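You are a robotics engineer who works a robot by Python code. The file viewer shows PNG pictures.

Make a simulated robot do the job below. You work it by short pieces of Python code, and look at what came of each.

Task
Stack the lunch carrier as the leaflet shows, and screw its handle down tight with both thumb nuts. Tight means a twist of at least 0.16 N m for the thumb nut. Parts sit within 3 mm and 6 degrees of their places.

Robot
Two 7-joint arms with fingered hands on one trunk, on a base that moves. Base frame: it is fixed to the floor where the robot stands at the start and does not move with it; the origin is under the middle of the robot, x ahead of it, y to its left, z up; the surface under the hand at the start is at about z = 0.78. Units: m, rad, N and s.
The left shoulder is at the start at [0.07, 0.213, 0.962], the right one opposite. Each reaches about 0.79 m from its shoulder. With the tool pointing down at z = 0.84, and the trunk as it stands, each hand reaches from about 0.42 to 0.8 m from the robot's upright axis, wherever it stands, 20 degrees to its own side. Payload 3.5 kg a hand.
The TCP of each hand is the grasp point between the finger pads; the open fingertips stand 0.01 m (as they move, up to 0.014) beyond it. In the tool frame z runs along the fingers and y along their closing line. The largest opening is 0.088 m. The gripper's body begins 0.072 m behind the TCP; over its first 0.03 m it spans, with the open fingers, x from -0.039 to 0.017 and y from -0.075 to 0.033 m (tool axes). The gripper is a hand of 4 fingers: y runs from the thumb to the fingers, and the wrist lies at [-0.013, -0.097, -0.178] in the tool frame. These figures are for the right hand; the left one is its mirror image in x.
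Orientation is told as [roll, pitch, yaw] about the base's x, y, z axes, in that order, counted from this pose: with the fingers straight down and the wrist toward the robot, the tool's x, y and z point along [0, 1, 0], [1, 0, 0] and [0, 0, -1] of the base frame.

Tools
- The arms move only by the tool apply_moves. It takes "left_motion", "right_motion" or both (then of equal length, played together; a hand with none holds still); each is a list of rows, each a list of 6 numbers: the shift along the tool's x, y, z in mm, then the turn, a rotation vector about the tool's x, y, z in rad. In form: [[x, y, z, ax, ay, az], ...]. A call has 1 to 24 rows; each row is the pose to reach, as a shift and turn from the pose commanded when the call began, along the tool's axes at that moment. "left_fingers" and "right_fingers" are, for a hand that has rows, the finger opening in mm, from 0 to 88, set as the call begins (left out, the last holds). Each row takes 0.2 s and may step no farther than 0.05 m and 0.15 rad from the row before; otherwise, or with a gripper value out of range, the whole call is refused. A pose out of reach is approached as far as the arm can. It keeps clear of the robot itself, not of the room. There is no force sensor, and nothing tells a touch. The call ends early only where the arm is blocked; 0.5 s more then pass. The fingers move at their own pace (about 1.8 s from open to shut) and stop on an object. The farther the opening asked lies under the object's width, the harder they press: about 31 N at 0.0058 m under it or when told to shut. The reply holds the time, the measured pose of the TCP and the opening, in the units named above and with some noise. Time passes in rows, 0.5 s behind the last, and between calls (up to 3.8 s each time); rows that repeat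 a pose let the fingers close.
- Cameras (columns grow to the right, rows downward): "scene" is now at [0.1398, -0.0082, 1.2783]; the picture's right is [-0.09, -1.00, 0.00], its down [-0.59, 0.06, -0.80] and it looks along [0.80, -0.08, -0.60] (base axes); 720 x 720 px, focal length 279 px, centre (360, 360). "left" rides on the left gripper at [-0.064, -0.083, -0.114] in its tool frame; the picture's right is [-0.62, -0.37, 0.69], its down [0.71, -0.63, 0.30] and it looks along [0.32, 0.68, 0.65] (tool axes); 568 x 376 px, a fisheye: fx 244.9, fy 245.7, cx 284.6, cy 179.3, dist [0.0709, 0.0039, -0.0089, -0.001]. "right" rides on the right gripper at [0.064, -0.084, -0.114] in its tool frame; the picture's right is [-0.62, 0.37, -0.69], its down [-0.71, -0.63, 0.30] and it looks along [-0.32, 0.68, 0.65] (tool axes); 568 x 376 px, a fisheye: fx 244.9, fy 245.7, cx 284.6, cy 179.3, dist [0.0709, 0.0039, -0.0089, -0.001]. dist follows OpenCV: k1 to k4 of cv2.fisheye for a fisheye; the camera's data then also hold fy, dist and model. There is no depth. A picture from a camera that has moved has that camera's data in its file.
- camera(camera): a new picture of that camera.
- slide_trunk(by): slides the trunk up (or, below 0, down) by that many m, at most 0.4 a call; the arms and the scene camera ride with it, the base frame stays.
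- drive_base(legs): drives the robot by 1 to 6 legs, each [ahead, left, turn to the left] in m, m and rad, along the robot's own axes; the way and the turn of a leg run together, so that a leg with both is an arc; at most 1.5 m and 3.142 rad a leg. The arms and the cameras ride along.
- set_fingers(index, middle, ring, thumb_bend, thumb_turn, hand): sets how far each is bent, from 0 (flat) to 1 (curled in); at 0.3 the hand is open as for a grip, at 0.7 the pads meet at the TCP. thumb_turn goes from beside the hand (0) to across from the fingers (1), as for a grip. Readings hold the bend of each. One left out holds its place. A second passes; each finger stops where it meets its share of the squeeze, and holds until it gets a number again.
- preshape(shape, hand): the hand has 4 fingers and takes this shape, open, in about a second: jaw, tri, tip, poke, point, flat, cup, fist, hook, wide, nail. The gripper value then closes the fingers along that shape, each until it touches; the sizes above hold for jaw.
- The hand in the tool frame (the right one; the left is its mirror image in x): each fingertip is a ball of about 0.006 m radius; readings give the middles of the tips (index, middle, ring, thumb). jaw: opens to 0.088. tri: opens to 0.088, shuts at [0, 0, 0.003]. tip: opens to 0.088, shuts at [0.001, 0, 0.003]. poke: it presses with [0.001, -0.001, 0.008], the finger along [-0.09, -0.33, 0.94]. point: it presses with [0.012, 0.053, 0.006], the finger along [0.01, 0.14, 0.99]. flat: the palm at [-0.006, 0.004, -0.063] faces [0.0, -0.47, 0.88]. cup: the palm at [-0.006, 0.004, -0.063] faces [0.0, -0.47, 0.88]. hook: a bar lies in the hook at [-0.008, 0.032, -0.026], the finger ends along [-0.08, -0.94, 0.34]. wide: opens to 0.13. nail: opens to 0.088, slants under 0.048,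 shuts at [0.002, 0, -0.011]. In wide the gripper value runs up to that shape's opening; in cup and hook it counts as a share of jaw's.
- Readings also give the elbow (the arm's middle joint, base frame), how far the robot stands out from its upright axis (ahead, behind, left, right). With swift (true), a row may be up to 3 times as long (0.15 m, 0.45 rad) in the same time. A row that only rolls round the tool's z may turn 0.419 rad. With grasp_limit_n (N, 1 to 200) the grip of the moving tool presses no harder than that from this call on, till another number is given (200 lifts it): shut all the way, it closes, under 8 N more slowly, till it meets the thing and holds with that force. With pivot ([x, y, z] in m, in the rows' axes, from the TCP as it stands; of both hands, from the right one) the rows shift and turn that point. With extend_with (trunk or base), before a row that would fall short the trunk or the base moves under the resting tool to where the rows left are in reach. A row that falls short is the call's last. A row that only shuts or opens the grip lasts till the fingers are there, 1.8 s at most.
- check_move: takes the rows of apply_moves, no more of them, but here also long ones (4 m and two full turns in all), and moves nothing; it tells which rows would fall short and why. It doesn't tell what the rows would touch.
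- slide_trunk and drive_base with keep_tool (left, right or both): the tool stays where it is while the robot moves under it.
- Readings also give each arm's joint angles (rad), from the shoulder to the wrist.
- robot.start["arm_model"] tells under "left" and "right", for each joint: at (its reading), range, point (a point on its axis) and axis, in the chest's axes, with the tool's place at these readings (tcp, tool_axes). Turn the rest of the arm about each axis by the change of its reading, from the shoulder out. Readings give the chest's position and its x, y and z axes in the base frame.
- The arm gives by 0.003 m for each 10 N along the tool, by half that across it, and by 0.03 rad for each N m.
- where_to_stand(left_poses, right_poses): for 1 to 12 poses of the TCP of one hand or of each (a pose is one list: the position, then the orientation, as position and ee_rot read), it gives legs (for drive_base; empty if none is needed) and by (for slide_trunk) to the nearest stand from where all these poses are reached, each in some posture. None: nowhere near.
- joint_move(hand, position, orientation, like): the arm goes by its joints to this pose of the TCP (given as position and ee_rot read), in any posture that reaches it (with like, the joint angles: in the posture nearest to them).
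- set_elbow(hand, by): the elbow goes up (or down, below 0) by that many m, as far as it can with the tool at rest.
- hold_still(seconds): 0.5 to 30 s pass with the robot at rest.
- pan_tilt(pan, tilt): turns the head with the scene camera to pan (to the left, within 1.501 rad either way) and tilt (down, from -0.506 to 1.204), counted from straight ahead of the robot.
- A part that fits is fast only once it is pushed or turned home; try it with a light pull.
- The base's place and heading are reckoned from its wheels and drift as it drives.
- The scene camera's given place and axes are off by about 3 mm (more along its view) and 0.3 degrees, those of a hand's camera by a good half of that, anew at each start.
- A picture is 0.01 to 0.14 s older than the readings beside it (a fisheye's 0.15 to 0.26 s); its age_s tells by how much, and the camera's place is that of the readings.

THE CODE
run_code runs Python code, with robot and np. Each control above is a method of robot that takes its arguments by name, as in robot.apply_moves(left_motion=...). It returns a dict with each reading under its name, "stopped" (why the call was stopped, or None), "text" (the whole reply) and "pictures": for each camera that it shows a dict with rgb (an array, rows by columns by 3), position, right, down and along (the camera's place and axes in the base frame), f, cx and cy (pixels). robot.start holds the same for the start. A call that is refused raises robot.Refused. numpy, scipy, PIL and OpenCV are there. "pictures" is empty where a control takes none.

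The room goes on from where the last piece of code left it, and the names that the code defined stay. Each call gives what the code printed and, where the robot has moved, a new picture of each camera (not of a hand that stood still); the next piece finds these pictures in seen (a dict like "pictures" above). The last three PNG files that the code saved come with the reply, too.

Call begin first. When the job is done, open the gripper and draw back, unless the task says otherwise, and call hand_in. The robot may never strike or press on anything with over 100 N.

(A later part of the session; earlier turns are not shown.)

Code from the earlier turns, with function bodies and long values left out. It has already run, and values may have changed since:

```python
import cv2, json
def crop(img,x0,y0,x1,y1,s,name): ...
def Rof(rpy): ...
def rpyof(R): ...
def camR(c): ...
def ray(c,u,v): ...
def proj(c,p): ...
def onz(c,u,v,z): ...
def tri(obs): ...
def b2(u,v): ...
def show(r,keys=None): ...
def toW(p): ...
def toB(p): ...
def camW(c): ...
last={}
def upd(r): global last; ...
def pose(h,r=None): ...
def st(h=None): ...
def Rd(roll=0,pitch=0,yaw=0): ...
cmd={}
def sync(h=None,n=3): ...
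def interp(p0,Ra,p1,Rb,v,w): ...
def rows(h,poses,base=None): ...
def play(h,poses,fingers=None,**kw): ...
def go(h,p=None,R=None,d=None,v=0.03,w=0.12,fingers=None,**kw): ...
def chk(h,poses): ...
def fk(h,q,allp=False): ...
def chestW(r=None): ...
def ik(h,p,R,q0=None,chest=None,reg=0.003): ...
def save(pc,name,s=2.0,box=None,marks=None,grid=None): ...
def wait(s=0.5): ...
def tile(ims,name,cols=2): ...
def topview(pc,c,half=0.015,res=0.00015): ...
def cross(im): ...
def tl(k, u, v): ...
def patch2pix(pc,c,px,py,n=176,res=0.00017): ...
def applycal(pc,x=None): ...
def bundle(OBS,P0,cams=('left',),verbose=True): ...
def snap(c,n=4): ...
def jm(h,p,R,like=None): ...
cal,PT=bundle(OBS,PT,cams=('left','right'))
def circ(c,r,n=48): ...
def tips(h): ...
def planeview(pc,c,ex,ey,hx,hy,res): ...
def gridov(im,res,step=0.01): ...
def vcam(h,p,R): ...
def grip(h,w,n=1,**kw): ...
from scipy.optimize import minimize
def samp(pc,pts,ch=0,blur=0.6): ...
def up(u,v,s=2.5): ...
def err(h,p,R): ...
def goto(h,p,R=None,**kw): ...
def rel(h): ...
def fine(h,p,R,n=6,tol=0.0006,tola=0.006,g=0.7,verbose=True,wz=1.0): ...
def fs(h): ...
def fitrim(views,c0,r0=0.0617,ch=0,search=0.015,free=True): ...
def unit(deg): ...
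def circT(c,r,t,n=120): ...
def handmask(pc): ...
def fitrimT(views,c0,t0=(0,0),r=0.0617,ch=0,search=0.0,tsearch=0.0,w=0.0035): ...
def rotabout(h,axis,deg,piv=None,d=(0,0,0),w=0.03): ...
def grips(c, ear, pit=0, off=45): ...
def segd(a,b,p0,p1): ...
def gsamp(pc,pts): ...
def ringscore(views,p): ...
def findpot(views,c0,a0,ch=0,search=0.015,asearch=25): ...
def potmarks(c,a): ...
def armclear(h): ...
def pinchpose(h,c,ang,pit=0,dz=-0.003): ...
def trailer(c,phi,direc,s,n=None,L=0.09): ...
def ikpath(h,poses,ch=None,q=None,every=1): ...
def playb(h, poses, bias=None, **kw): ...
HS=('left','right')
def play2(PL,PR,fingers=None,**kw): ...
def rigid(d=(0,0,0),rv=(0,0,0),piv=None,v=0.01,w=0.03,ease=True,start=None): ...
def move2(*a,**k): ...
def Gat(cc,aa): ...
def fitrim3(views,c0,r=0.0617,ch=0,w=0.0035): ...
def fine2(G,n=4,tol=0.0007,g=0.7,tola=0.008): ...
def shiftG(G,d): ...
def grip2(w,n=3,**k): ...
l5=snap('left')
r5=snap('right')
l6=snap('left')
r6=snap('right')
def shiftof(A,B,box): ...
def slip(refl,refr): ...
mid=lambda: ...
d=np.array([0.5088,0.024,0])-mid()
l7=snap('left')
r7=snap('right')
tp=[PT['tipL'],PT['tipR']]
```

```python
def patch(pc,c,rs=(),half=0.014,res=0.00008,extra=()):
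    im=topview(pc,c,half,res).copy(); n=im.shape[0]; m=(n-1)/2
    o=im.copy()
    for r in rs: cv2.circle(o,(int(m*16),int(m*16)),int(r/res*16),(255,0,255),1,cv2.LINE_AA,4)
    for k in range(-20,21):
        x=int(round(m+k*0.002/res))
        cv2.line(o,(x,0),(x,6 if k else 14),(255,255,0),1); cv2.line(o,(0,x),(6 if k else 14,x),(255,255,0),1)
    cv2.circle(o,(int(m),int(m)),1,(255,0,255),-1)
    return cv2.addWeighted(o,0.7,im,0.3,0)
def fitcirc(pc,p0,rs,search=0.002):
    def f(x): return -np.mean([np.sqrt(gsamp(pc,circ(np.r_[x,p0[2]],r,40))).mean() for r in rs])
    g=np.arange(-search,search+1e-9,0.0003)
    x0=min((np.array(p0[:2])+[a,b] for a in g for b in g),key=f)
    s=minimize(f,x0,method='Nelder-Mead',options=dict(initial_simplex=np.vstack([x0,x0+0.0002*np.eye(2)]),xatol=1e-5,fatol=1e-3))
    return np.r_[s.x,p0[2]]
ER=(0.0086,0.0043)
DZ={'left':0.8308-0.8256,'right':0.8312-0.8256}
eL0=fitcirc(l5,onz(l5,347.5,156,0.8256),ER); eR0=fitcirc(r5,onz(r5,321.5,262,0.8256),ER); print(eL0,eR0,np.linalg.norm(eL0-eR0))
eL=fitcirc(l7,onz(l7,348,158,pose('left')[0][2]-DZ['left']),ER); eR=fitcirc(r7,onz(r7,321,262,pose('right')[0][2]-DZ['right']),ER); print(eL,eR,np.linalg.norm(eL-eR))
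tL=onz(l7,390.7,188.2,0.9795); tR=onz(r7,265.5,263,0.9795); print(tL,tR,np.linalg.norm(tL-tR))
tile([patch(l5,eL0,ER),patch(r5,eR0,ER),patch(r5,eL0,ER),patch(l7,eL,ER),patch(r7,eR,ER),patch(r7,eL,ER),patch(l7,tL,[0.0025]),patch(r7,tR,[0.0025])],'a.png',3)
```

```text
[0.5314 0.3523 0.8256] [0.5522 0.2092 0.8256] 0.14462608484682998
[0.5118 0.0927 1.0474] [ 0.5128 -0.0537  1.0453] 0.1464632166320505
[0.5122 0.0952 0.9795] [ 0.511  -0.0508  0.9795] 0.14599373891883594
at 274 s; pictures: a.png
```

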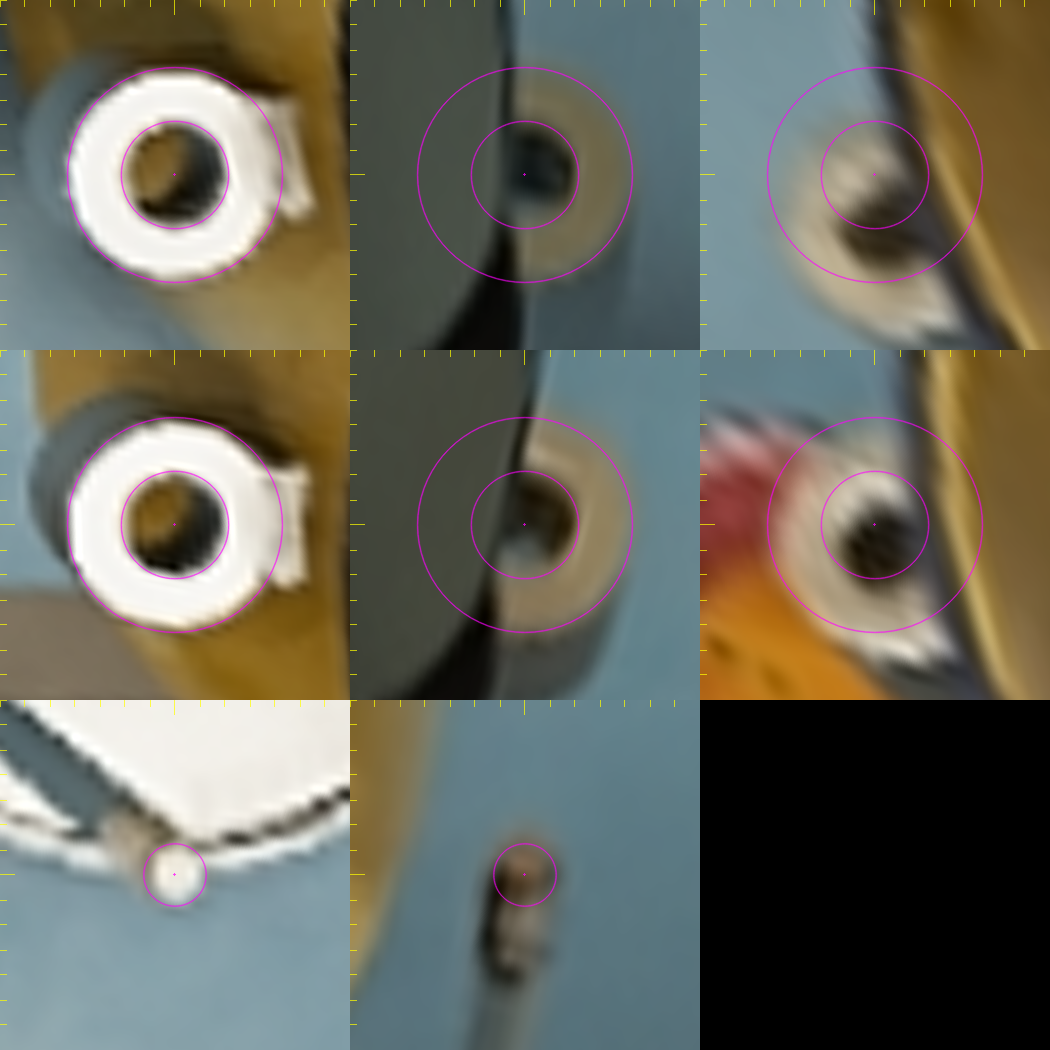

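```python
TIP={'left':tL.copy(),'right':tR.copy()}
EPX={'left':(348,158),'right':(321,262)}
def measure(showp=True,tipsearch=0.002,name='a.png'):
    V={h:snap(h) for h in HS}; E={}; T={}
    for h in HS:
        E[h]=fitcirc(V[h],onz(V[h],*EPX[h],pose(h)[0][2]-DZ[h]),ER,0.003); EPX[h]=tuple(proj(V[h],E[h]))
        T[h]=fitcirc(V[h],TIP[h],[0.0024],tipsearch) if tipsearch else TIP[h]
        print(h,'ear',E[h],'px',np.round(EPX[h],1),'tip',T[h],'t-e mm',((T[h]-E[h])*1000).round(1))
    if showp: tile([patch(V[h],E[h],ER) for h in HS]+[save(V['left'],None,5,box=(320,125,390,195))]+[patch(V[h],T[h],[0.0025]) for h in HS]+[save(V['right'],None,5,box=(275,225,345,295))],name,3)
    return V,E,T
def corr(E,T):
    dl=T['left']-E['left']; dr=T['right']-E['right']
    d=(dl+dr)/2; d[2]=0; th=np.degrees((dr[0]-dl[0])/0.145); return d,th
move2(d=[-0.0007,0.0027,-0.005],rv=[0,0,-0.87],v=0.003)
move2(d=[0,0,-0.05],v=0.008); wait(); slip(l6,r6)
V,E,T=measure(); print(corr(E,T))
```

```text
slip L ([0.5, 2.0], 0.95) R ([-0.25, -1.25], 0.97) dist 0.1186 dz 0.0027 clear 0.182 0.176 t 277.5
left ear [0.5135 0.0973 0.9938] px [348.  157.6] tip [0.5114 0.0929 0.9795] t-e mm [ -2.1  -4.4 -14.3]
right ear [ 0.5082 -0.0494  0.9907] px [320.7 259.4] tip [ 0.5148 -0.0483  0.9795] t-e mm [  6.6   1.1 -11.2]
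(array([ 0.0023, -0.0017,  0.    ]), np.float64(3.418173422488511))
at 277 s; pictures: scene, right, left, a.png
```

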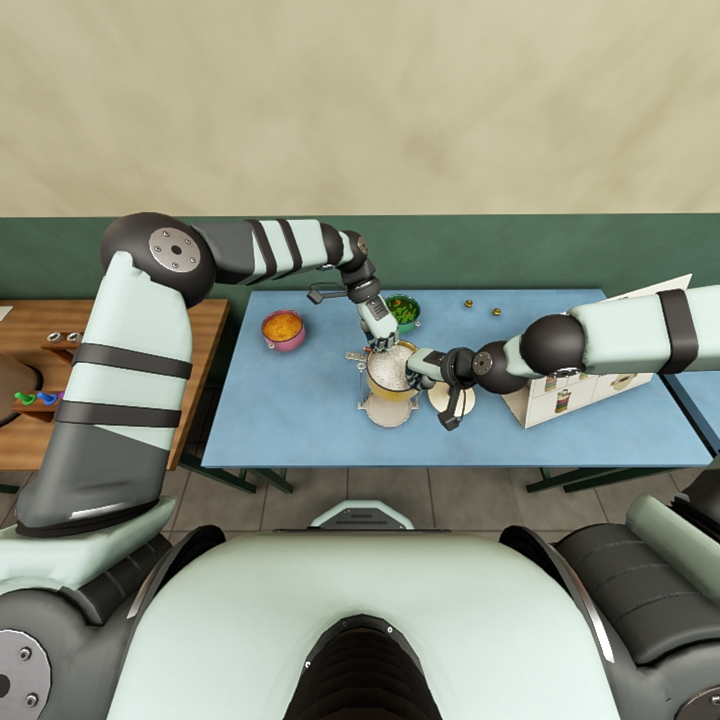

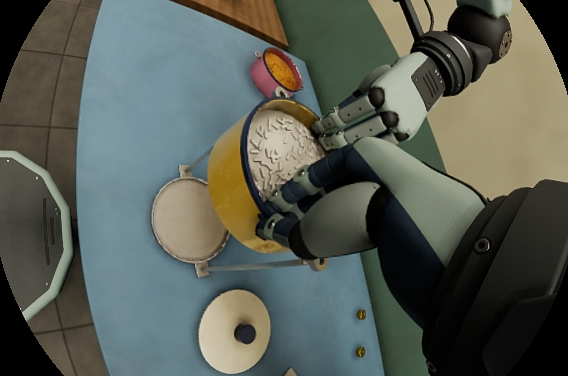

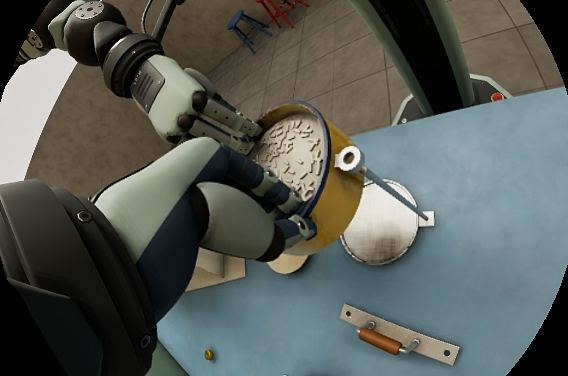

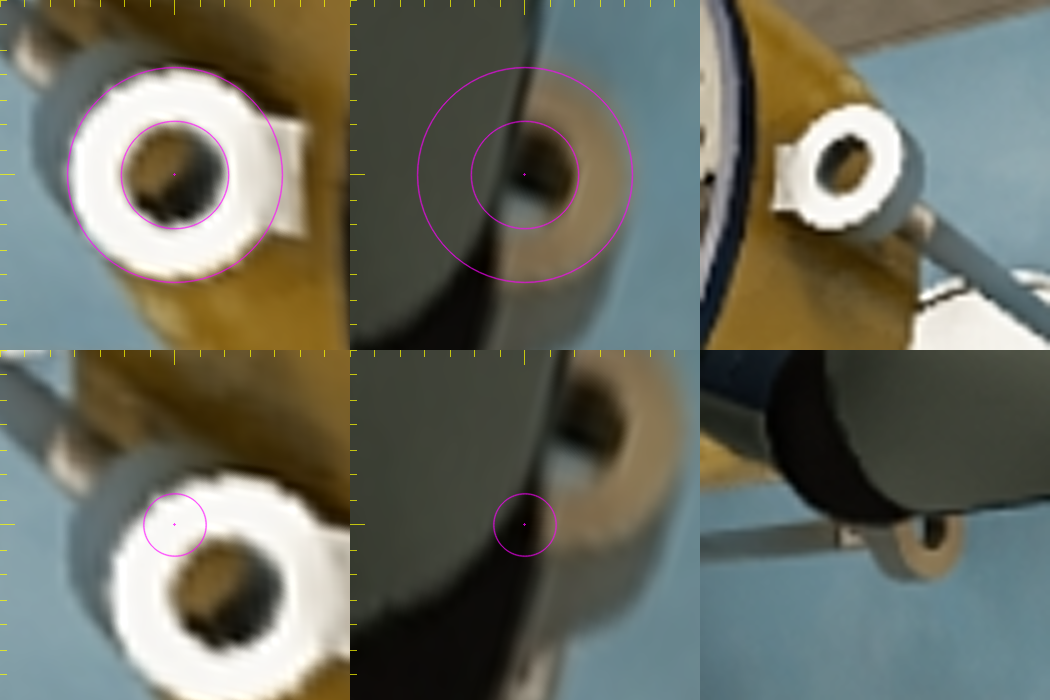

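```python
def ears(n=2):
    V={h:snap(h,n) for h in HS}; E={}
    for h in HS:
        E[h]=fitcirc(V[h],onz(V[h],*EPX[h],pose(h)[0][2]-DZ[h]),ER,0.002); EPX[h]=tuple(proj(V[h],E[h]))
    return V,E
def align(zt,n=10,tol=0.0007,g=0.6,ztol=0.0012,D0=0.120):
    for i in range(n):
        V,E=ears(); d,th=corr(E,TIP)
        lat={h:d+np.array([np.radians(th)*(-0.0725 if h=='left' else 0.0725),0,0]) for h in HS}
        dz={h:zt-E[h][2] for h in HS}; sep=pose('left')[0]-pose('right')[0]; D=np.linalg.norm(sep)
        print(i,'L',(lat['left'][:2]*1000).round(1),'R',(lat['right'][:2]*1000).round(1),'dz',[round(dz[h]*1000,1) for h in HS],'D',round(D,4))
        if max(np.linalg.norm(lat[h]) for h in HS)<tol and max(abs(dz[h]) for h in HS)<ztol: break
        if i==n-1: break
        PL,PR=rigid(d=g*d,rv=[0,0,g*th]); u=sep/D*(D0-D)*0.25
        play2([(PL[-1][0]+[0,0,g*dz['left']]+u,PL[-1][1])]*2,[(PR[-1][0]+[0,0,g*dz['right']]-u,PR[-1][1])]*2)
    return V,E
def showears(V,E,name='a.png'):
    ims=[]
    for h in HS:
        line=np.array([np.r_[TIP[h][:2],z] for z in np.arange(0.94,0.98,0.004)]+[TIP[h]])
        u,v=EPX[h]; ims+=[save(V[h],None,8,box=(u-42,v-35,u+42,v+35),marks=[line])]
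    tile(ims,name,2)
V,E=align(0.9885); showears(V,E)
```

```text
0 L [-1.3 -1.8] R [ 2.8 -1.8] dz [np.float64(-5.3), np.float64(-2.2)] D 0.1186
1 L [0.8 0.4] R [0.6 0.4] dz [np.float64(-1.0), np.float64(0.3)] D 0.1204
2 L [-0.7 -0.3] R [ 0.4 -0.3] dz [np.float64(-2.7), np.float64(-1.0)] D 0.1197
3 L [ 0.7 -0.6] R [ 1.9 -0.6] dz [np.float64(0.2), np.float64(-0.7)] D 0.1193
4 L [0.4 0.3] R [0.6 0.3] dz [np.float64(0.4), np.float64(-0.5)] D 0.1193
at 280 s; pictures: scene, right, left, a.png
```

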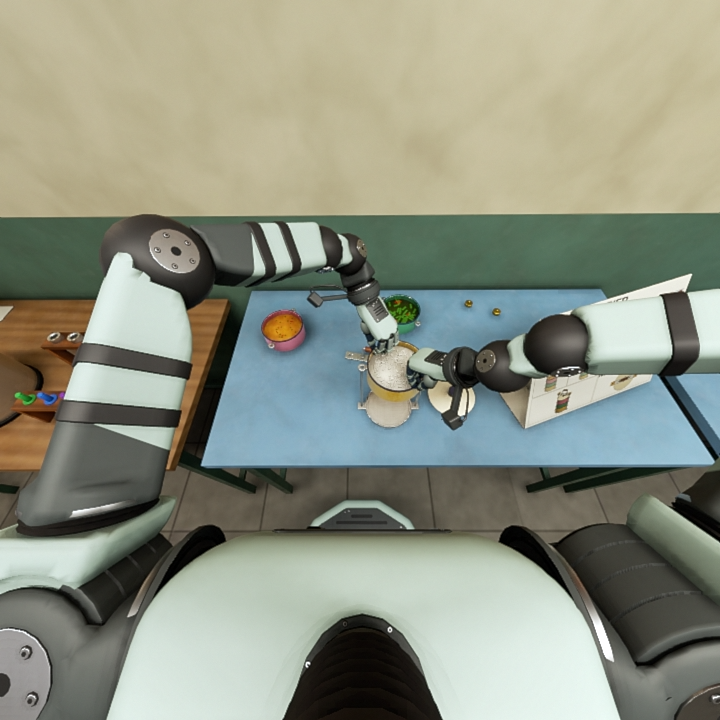

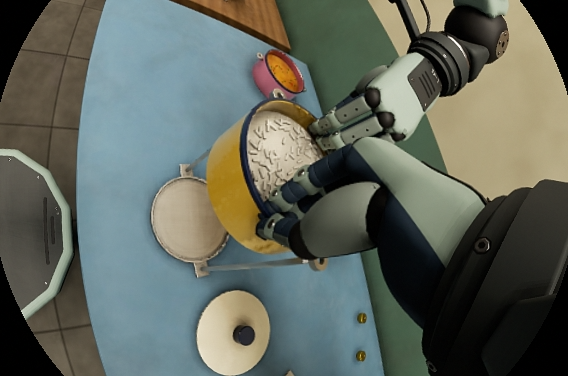

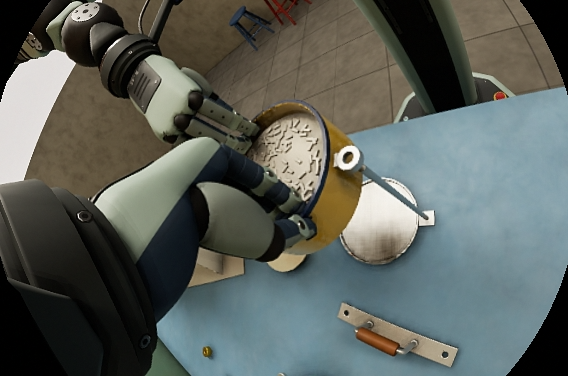

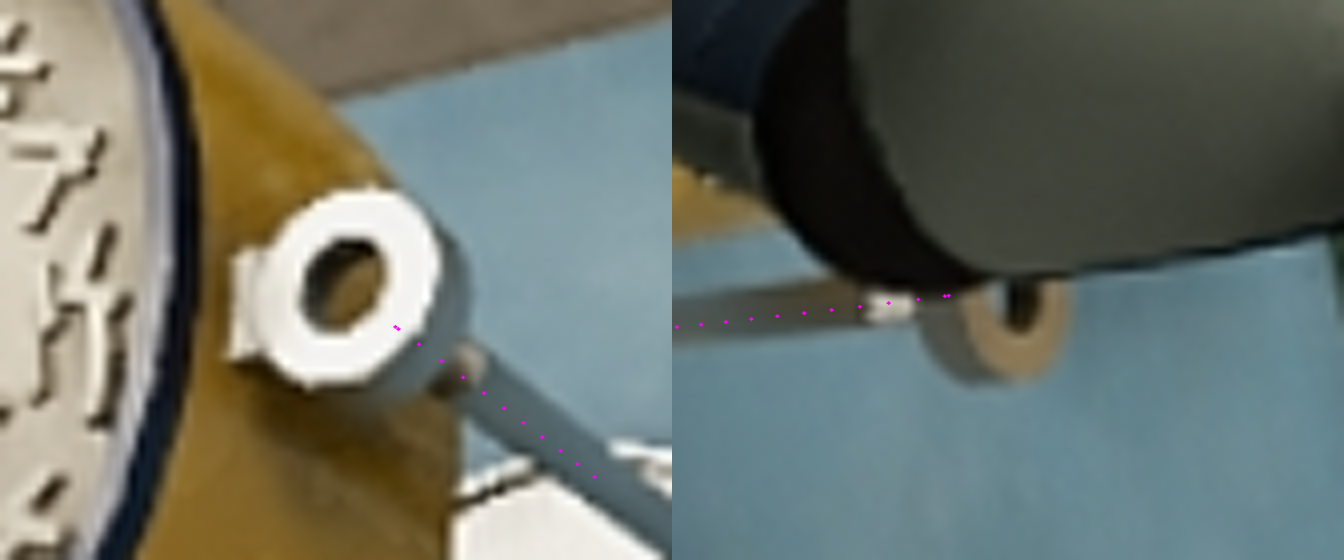

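```python
V,E=align(0.9860,n=5,tol=0.0008)
move2(d=[0,0,-0.005],v=0.0025); V,E=ears(); print(E); showears(V,E,'a.png')
move2(d=[0,0,-0.004],v=0.002); wait(); V,E=ears(); print(E); showears(V,E,'b.png'); slip(l6,r6); fs('left'); fs('right')
```

```text
0 L [0.5 0.3] R [0.6 0.3] dz [np.float64(-2.1), np.float64(-3.0)] D 0.1193
1 L [-1.7  0.5] R [-0.1  0.5] dz [np.float64(-0.5), np.float64(0.0)] D 0.12
2 L [1.7 0.3] R [-0.8  0.3] dz [np.float64(-0.4), np.float64(-0.1)] D 0.1193
3 L [ 0.1 -0.5] R [ 0.2 -0.5] dz [np.float64(0.7), np.float64(0.1)] D 0.119
{'left': array([0.5113, 0.0949, 0.9814]), 'right': array([ 0.5118, -0.0507,  0.9807])}
{'left': array([0.5113, 0.0954, 0.9779]), 'right': array([ 0.5077, -0.0515,  0.9778])}
slip L ([0.25, 1.75], 0.86) R ([-0.25, -0.5], 0.97) dist 0.1208 dz -0.0003 clear 0.168 0.163 t 283.6
w 0.0 [0.71, 0.71, 0.7, 0.69, 1.0] [[-5.1, 3.1, 3.6], [7.4, 2.5, 1.4], [22.9, 7.1, 0.8], [-0.1, -6.3, 1.7]] z [0.5524 0.0651 0.9831] (array([-2.2, -4.3,  1.7]), array([ 0.09,  0.19, -0.23]))
w 0.0002 [0.71, 0.71, 0.69, 0.73, 1.0] [[6.6, 3.9, 3.2], [-7.9, 5.5, 0.7], [-22.8, 7.9, 0.0], [0.2, -3.9, 2.2]] z [ 0.4638 -0.0171  0.9834] (array([-0. , -0.7, -0.5]), array([ 0.25, -0.01,  0.39]))
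at 284 s; pictures: scene, right, left, a.png, b.png
```

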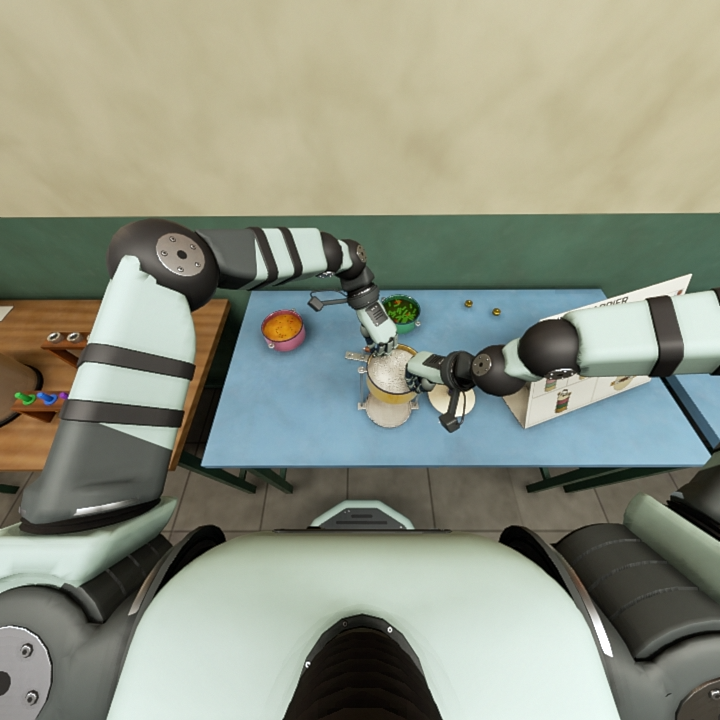

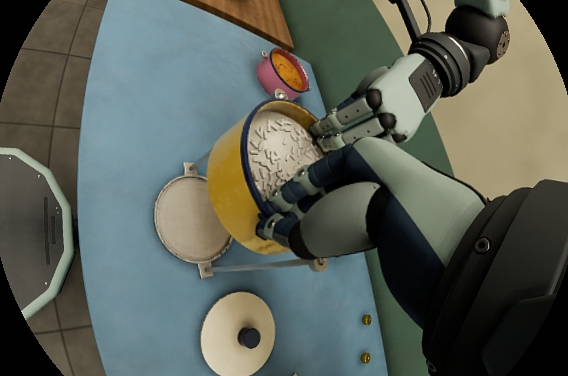

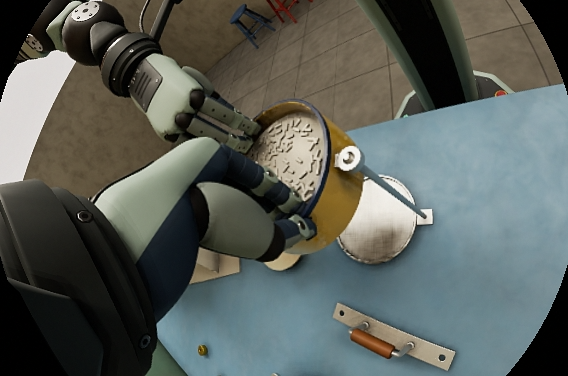

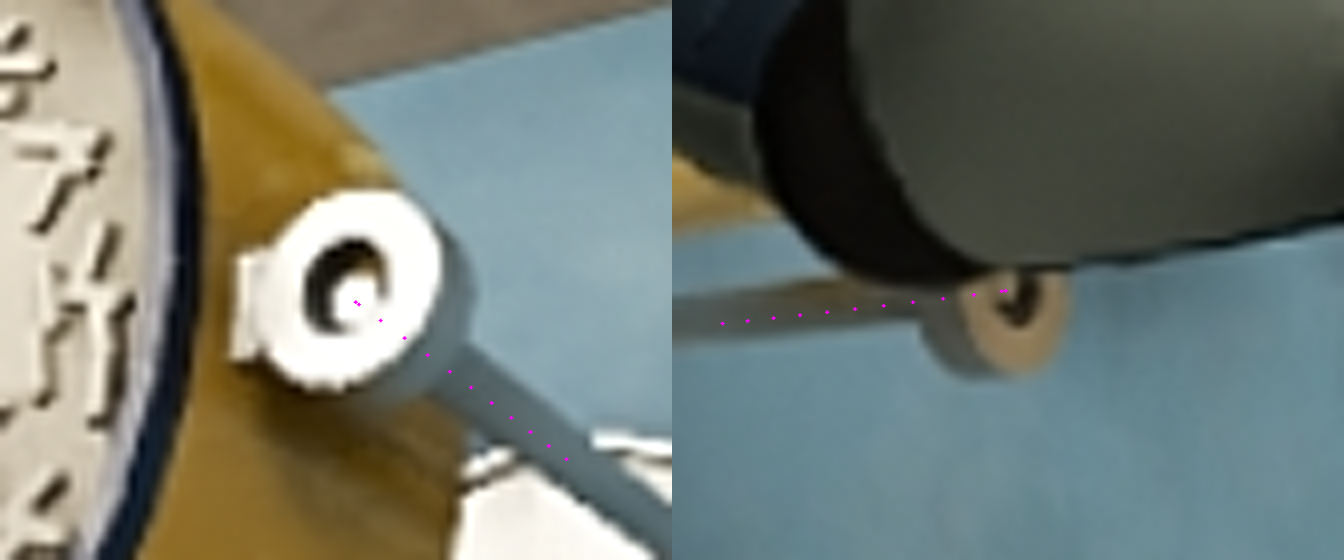

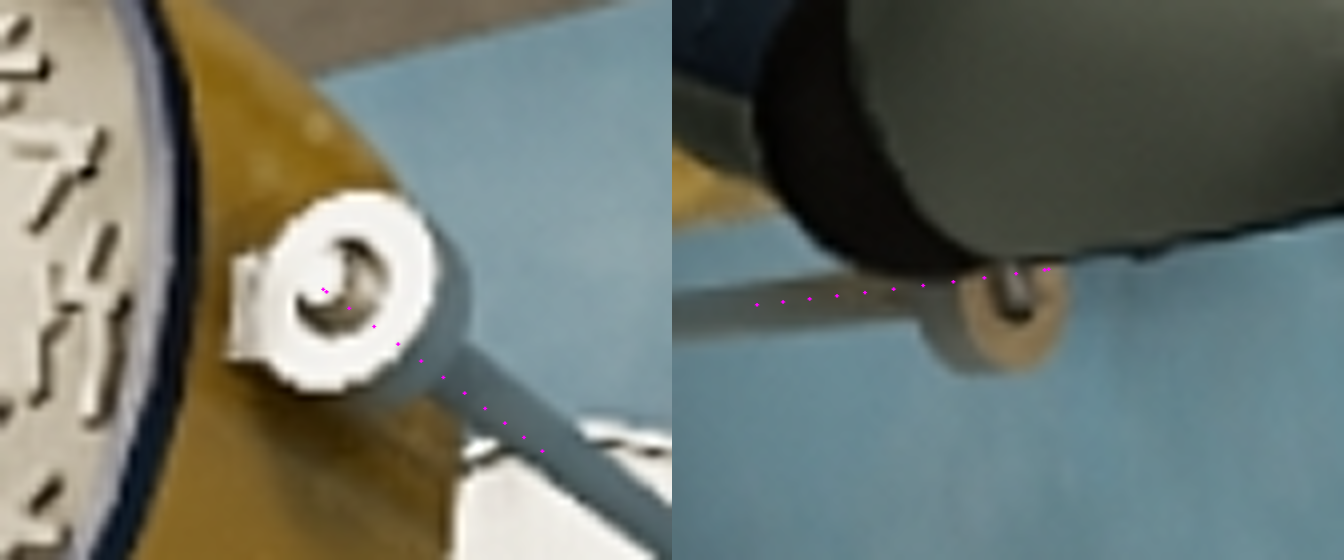

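```python
XY={h:pose(h)[0][:2].copy() for h in HS}; XY['right']+=[0.0008,0]
def lower_to(z,step=0.02,v=0.005,refs=None):
    while True:
        zs={h:pose(h)[0][2] for h in HS}; zt=max(z,np.mean(list(zs.values()))-step); PP={}
        for h in HS:
            p,R=pose(h); d=np.r_[0.6*(XY[h]-p[:2]),zt-zs[h]]
            n=int(np.ceil(step/v)); PP[h]=[(cmd[h][0]+d*(i+1)/n,cmd[h][1]) for i in range(n)]
        play2(PP['left'],PP['right'])
        print([((pose(h)[0][:2]-XY[h])*1000).round(1).tolist() for h in HS],[round(pose(h)[0][2],4) for h in HS],end=' ')
        l,r=slip(*refs)
        s=shiftof(refs[0],l,(312,135,335,175))[0]; s2=shiftof(refs[1],r,(236,125,275,185))[0]
        if max(np.abs(np.r_[s,s2]))>3.5: print('SLIP, stop'); return False
        if zt<=z: return True
refs=(snap('left'),snap('right'))
ok=lower_to(0.90,refs=refs); st()
```

```text
[[0.6, 0.5], [-0.1, 1.3]] [np.float64(0.9638), np.float64(0.9621)] slip L ([0.0, 0.0], 0.75) R ([0.0, 0.25], 0.99) dist 0.1202 dz 0.0017 clear 0.154 0.146 t 284.7
[[0.8, 0.4], [0.7, 0.8]] [np.float64(0.9439), np.float64(0.9438)] slip L ([-0.5, -0.25], 0.8) R ([0.0, 0.5], 0.98) dist 0.12 dz 0.0001 clear 0.138 0.131 t 286.0
[[0.0, 0.6], [0.3, 0.3]] [np.float64(0.9219), np.float64(0.9233)] slip L ([-0.5, -0.25], 0.82) R ([-0.25, 0.0], 0.98) dist 0.1203 dz -0.0014 clear 0.124 0.116 t 287.3
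[[-0.4, -0.4], [-0.9, -1.5]] [np.float64(0.9026), np.float64(0.9024)] slip L ([-0.75, -0.25], 0.82) R ([-0.25, 0.25], 0.98) dist 0.1213 dz 0.0002 clear 0.113 0.105 t 288.5
[[0.5, -0.9], [0.1, 0.5]] [np.float64(0.9001), np.float64(0.9001)] slip L ([-0.75, -0.25], 0.82) R ([-0.25, 0.25], 0.98) dist 0.1196 dz 0.0 clear 0.112 0.103 t 289.8
left [0.5529 0.0642 0.9001] rpy deg [  -0.23   -0.11 -137.68] w 0.0 q [1.817, -0.054, 0.632, 1.15, 0.084, -1.068, -2.138]
right [ 0.4647 -0.0166  0.9001] rpy deg [ 0.17 -0.06 42.97] w 0.0002 q [2.012, 0.74, 0.646, 2.37, 0.319, 0.534, -1.114]
t 289.8 stopped None chest [0.0874 0.0934 1.2022]
at 290 s; pictures: scene, right, left
```

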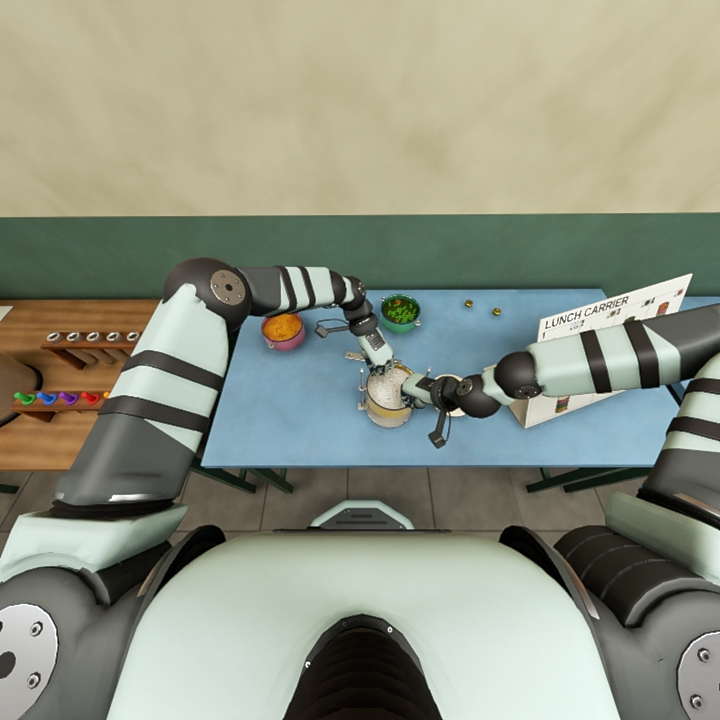

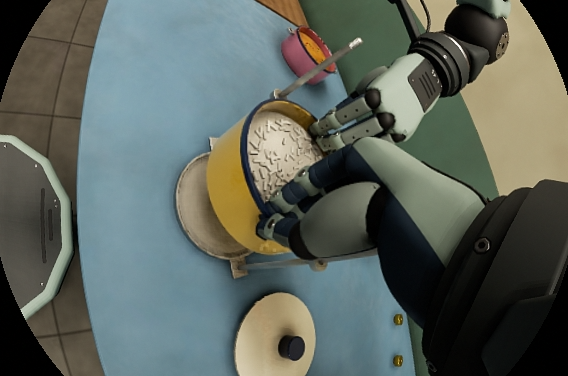

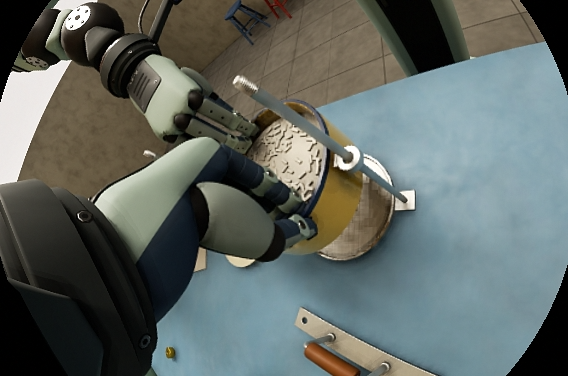

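```python
ok=lower_to(0.843,refs=refs)
l=snap('left'); r=snap('right')
save(l,'a.png',3.5,box=(40,0,440,290)); save(r,'b.png',3.5,box=(150,0,450,330))
```

```text
[[-0.8, -0.9], [-0.6, 1.0]] [np.float64(0.8807), np.float64(0.8806)] slip L ([-1.0, 0.0], 0.8) R ([0.0, 0.0], 0.98) dist 0.1188 dz 0.0001 clear 0.103 0.094 t 291.1
[[0.2, 0.9], [0.7, -0.1]] [np.float64(0.8606), np.float64(0.8605)] slip L ([-1.0, 0.25], 0.8) R ([0.0, 0.0], 0.98) dist 0.1206 dz 0.0001 clear 0.098 0.088 t 292.4
[[-1.4, -0.9], [0.0, 0.6]] [np.float64(0.8412), np.float64(0.8412)] slip L ([-1.25, -0.25], 0.79) R ([0.0, 0.25], 0.97) dist 0.1181 dz 0.0 clear 0.096 0.086 t 293.7
at 294 s; pictures: scene, right, left, a.png, b.png
```

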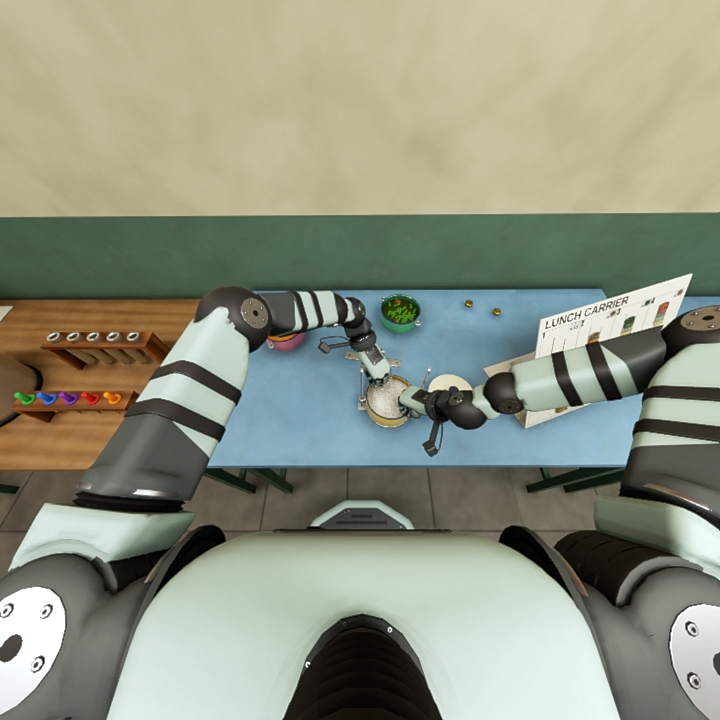

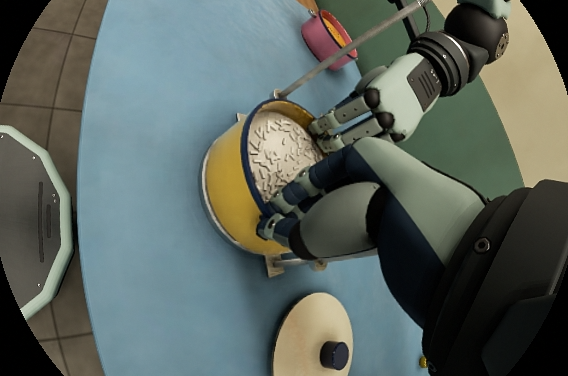

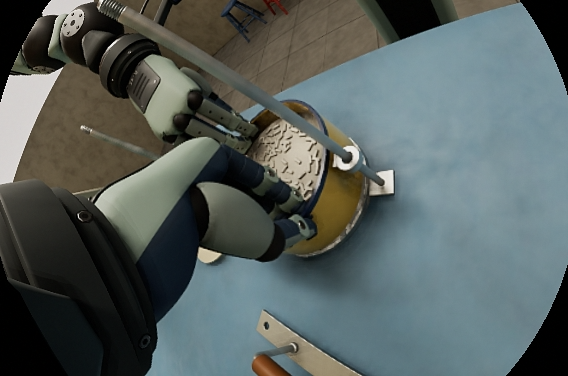

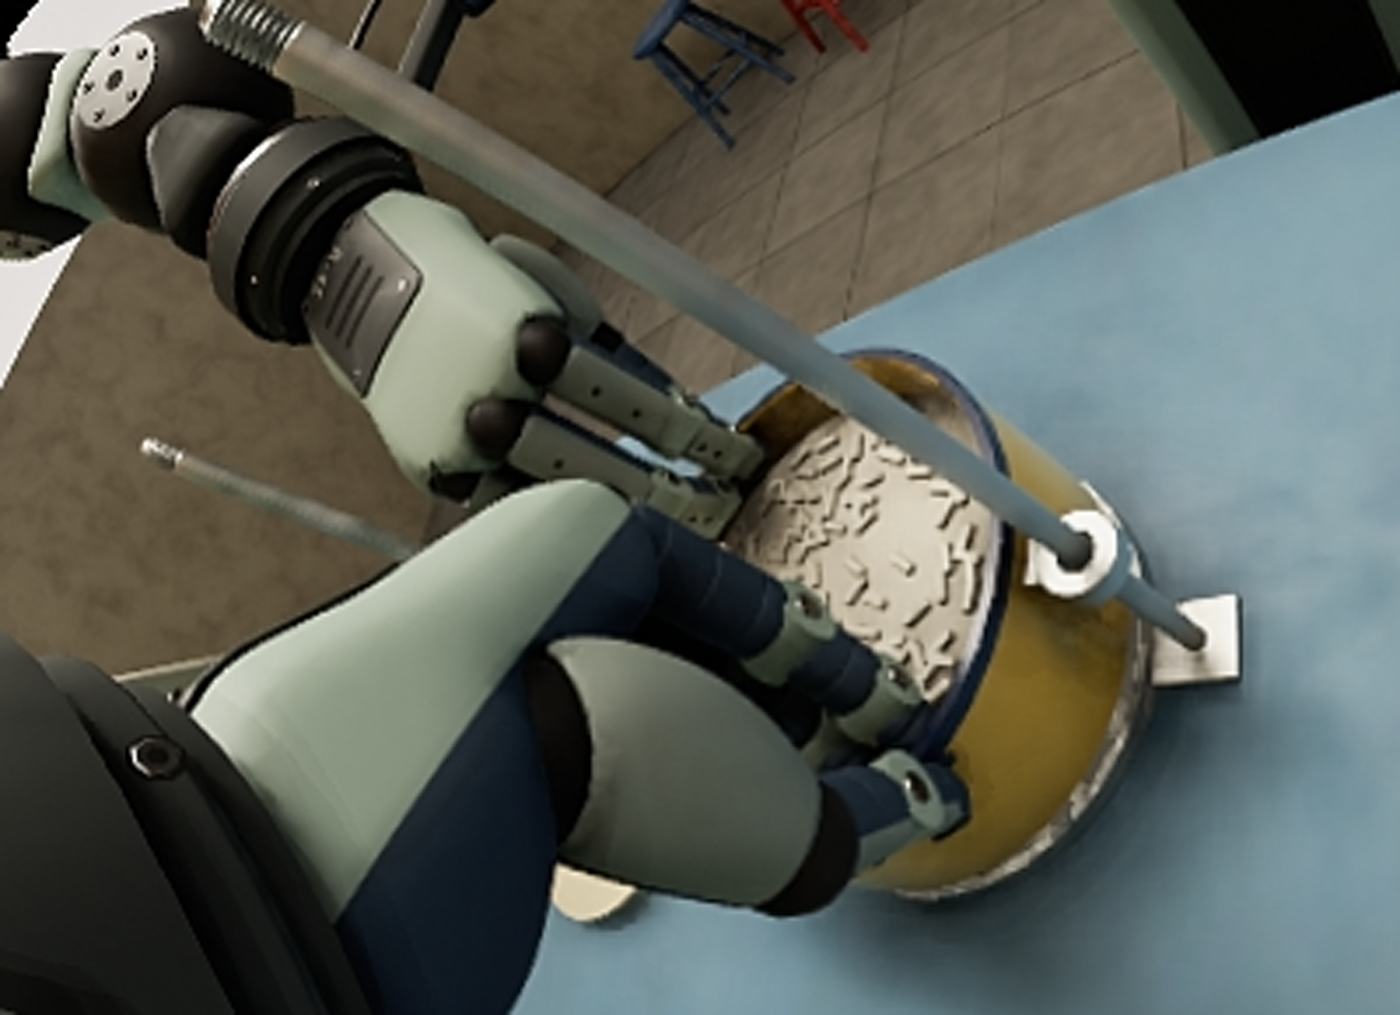

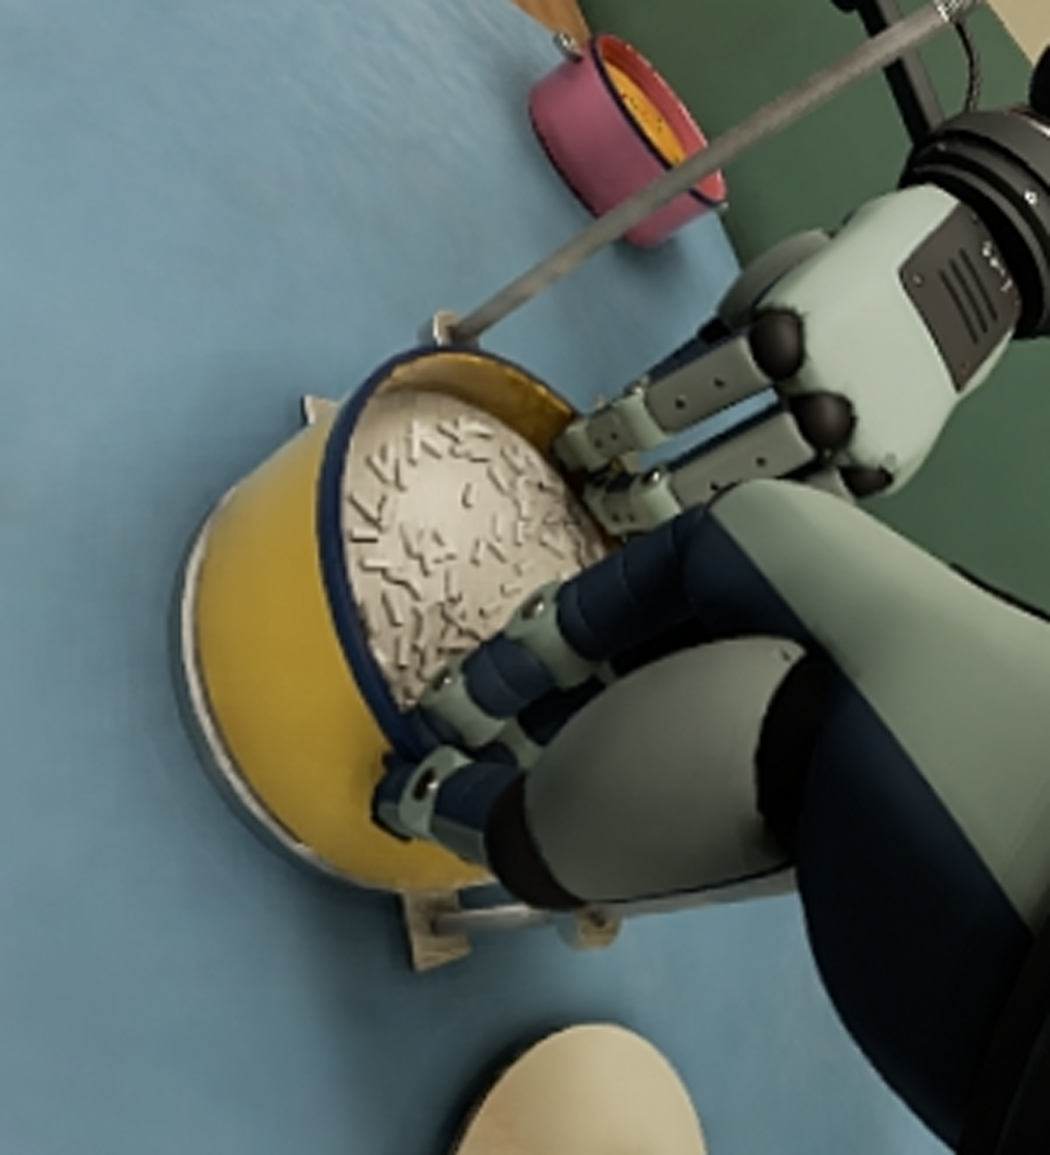

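```python
for k in range(5):
    move2(d=[0,0,-0.002]); wait()
    print([round(pose(h)[0][2],4) for h in HS],[rel(h)[0] for h in HS],end=' '); slip(*refs)
    if min(rel(h)[0][2] for h in HS)>3.2: break
```

```text
[np.float64(0.8397), np.float64(0.8406)] [array([-2.4, -4. ,  0.6]), array([ 0.5, -0. , -1.5])] slip L ([-1.5, -0.25], 0.78) R ([0.0, 0.25], 0.97) dist 0.1201 dz -0.0009 clear 0.095 0.087 t 294.9
[np.float64(0.8371), np.float64(0.8393)] [array([-2., -3., -0.]), array([ 1.2,  1. , -0.8])] slip L ([-1.5, 0.25], 0.79) R ([0.25, 0.5], 0.97) dist 0.1198 dz -0.0022 clear 0.096 0.087 t 296.1
[np.float64(0.8366), np.float64(0.8369)] [array([-2.6, -4.1,  1.5]), array([ 0.7, -0. , -1.2])] slip L ([-1.75, 0.0], 0.78) R ([0.0, 0.25], 0.97) dist 0.1197 dz -0.0003 clear 0.095 0.087 t 297.2
[np.float64(0.8345), np.float64(0.8355)] [array([-1.8, -4.5,  1.4]), array([ 2. ,  0.9, -0.6])] slip L ([-1.25, 0.25], 0.8) R ([-1.25, -0.75], 0.97) dist 0.1184 dz -0.001 clear 0.096 0.086 t 298.2
[np.float64(0.8341), np.float64(0.8344)] [array([-1.7, -4.8,  3. ]), array([-0.3,  1.7,  0.3])] slip L ([-1.0, 0.5], 0.8) R ([0.5, 0.75], 0.97) dist 0.1194 dz -0.0003 clear 0.096 0.087 t 299.4
at 299 s; pictures: scene, right, left
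```

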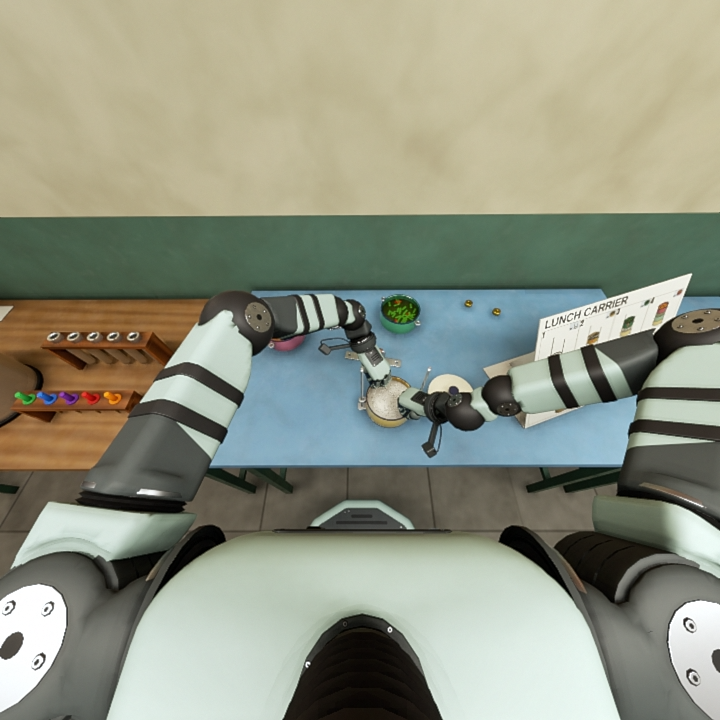

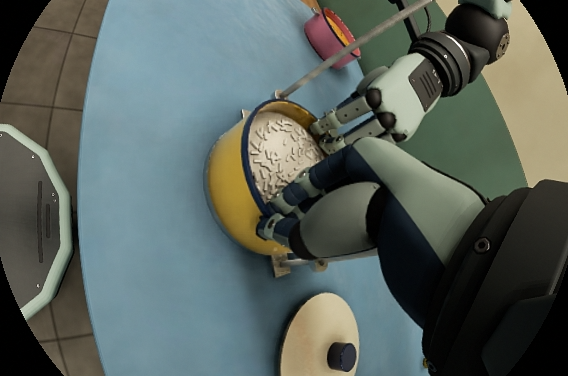

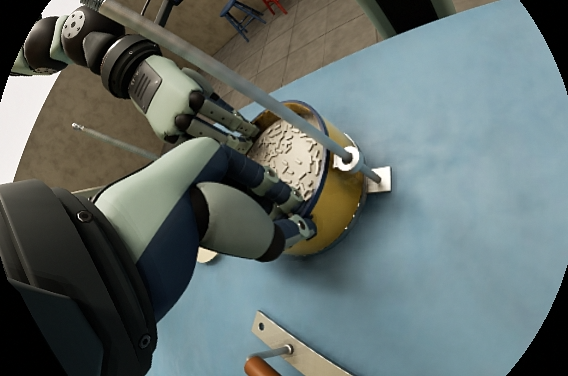

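```python
grip2(18); wait(); fs('left'); fs('right')
move2(d=[0,0,0.03],v=0.006)
move2(d=[0,0,0.16],v=0.02); wait(); st()
l=snap('left'); r=snap('right')
for v in (l,r): print(fitrim3([v],fitrim([v],[0.511,0.022,0.8375],free=False,search=0.004)[:3]))
tile([save(l,None,2.3,box=(200,60,500,360),marks=list(TIP.values())),save(r,None,2.3,box=(80,60,380,360),marks=list(TIP.values()))],'a.png')
```

```text
w 0.0173 [0.6, 0.61, 0.62, 0.62, 1.0] [[-5.6, 15.5, 4.5], [9.6, 15.0, 4.4], [23.2, 16.3, 0.3], [0.2, -16.4, 2.4]] z [0.5514 0.0657 0.8352] (array([-2.5, -3.5,  4.1]), array([0.  , 0.11, 0.06]))
w 0.0189 [0.63, 0.62, 0.62, 0.61, 1.0] [[5.4, 13.7, 3.3], [-8.8, 14.9, 2.3], [-23.3, 15.8, -0.2], [1.1, -16.4, 2.1]] z [ 0.4649 -0.0173  0.8343] (array([0.7, 0.5, 0.2]), array([ 0.29, -0.05,  0.04]))
left [0.5529 0.0679 1.023 ] rpy deg [  -0.06    0.11 -137.4 ] w 0.0191 q [2.073, 0.016, 0.702, 1.253, 0.044, -1.211, -1.983]
right [ 0.4645 -0.0179  1.0252] rpy deg [ 0.06 -0.11 42.63] w 0.0194 q [2.477, 0.777, 0.744, 2.478, 0.578, 0.183, -0.771]
t 307.8 stopped None chest [0.0868 0.0927 1.2026]
[np.float64(-5.9), np.float64(-6.2), np.float64(-6.8), np.float64(-7.4), np.float64(-7.8), np.float64(-8.1), np.float64(-8.5), np.float64(-9.1), np.float64(-9.9), np.float64(-10.6), np.float64(-11.7), np.float64(-12.5), np.float64(-13.0)]
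[0.5123 0.0253 0.8435]
[np.float64(-21.3), np.float64(-25.4), np.float64(-29.0), np.float64(-31.4), np.float64(-32.7), np.float64(-33.1), np.float64(-33.1), np.float64(-32.5), np.float64(-31.4), np.float64(-29.5), np.float64(-27.0), np.float64(-23.9), np.float64(-21.2)]
[0.5111 0.0209 0.8365]
at 308 s; pictures: scene, right, left, a.png
```

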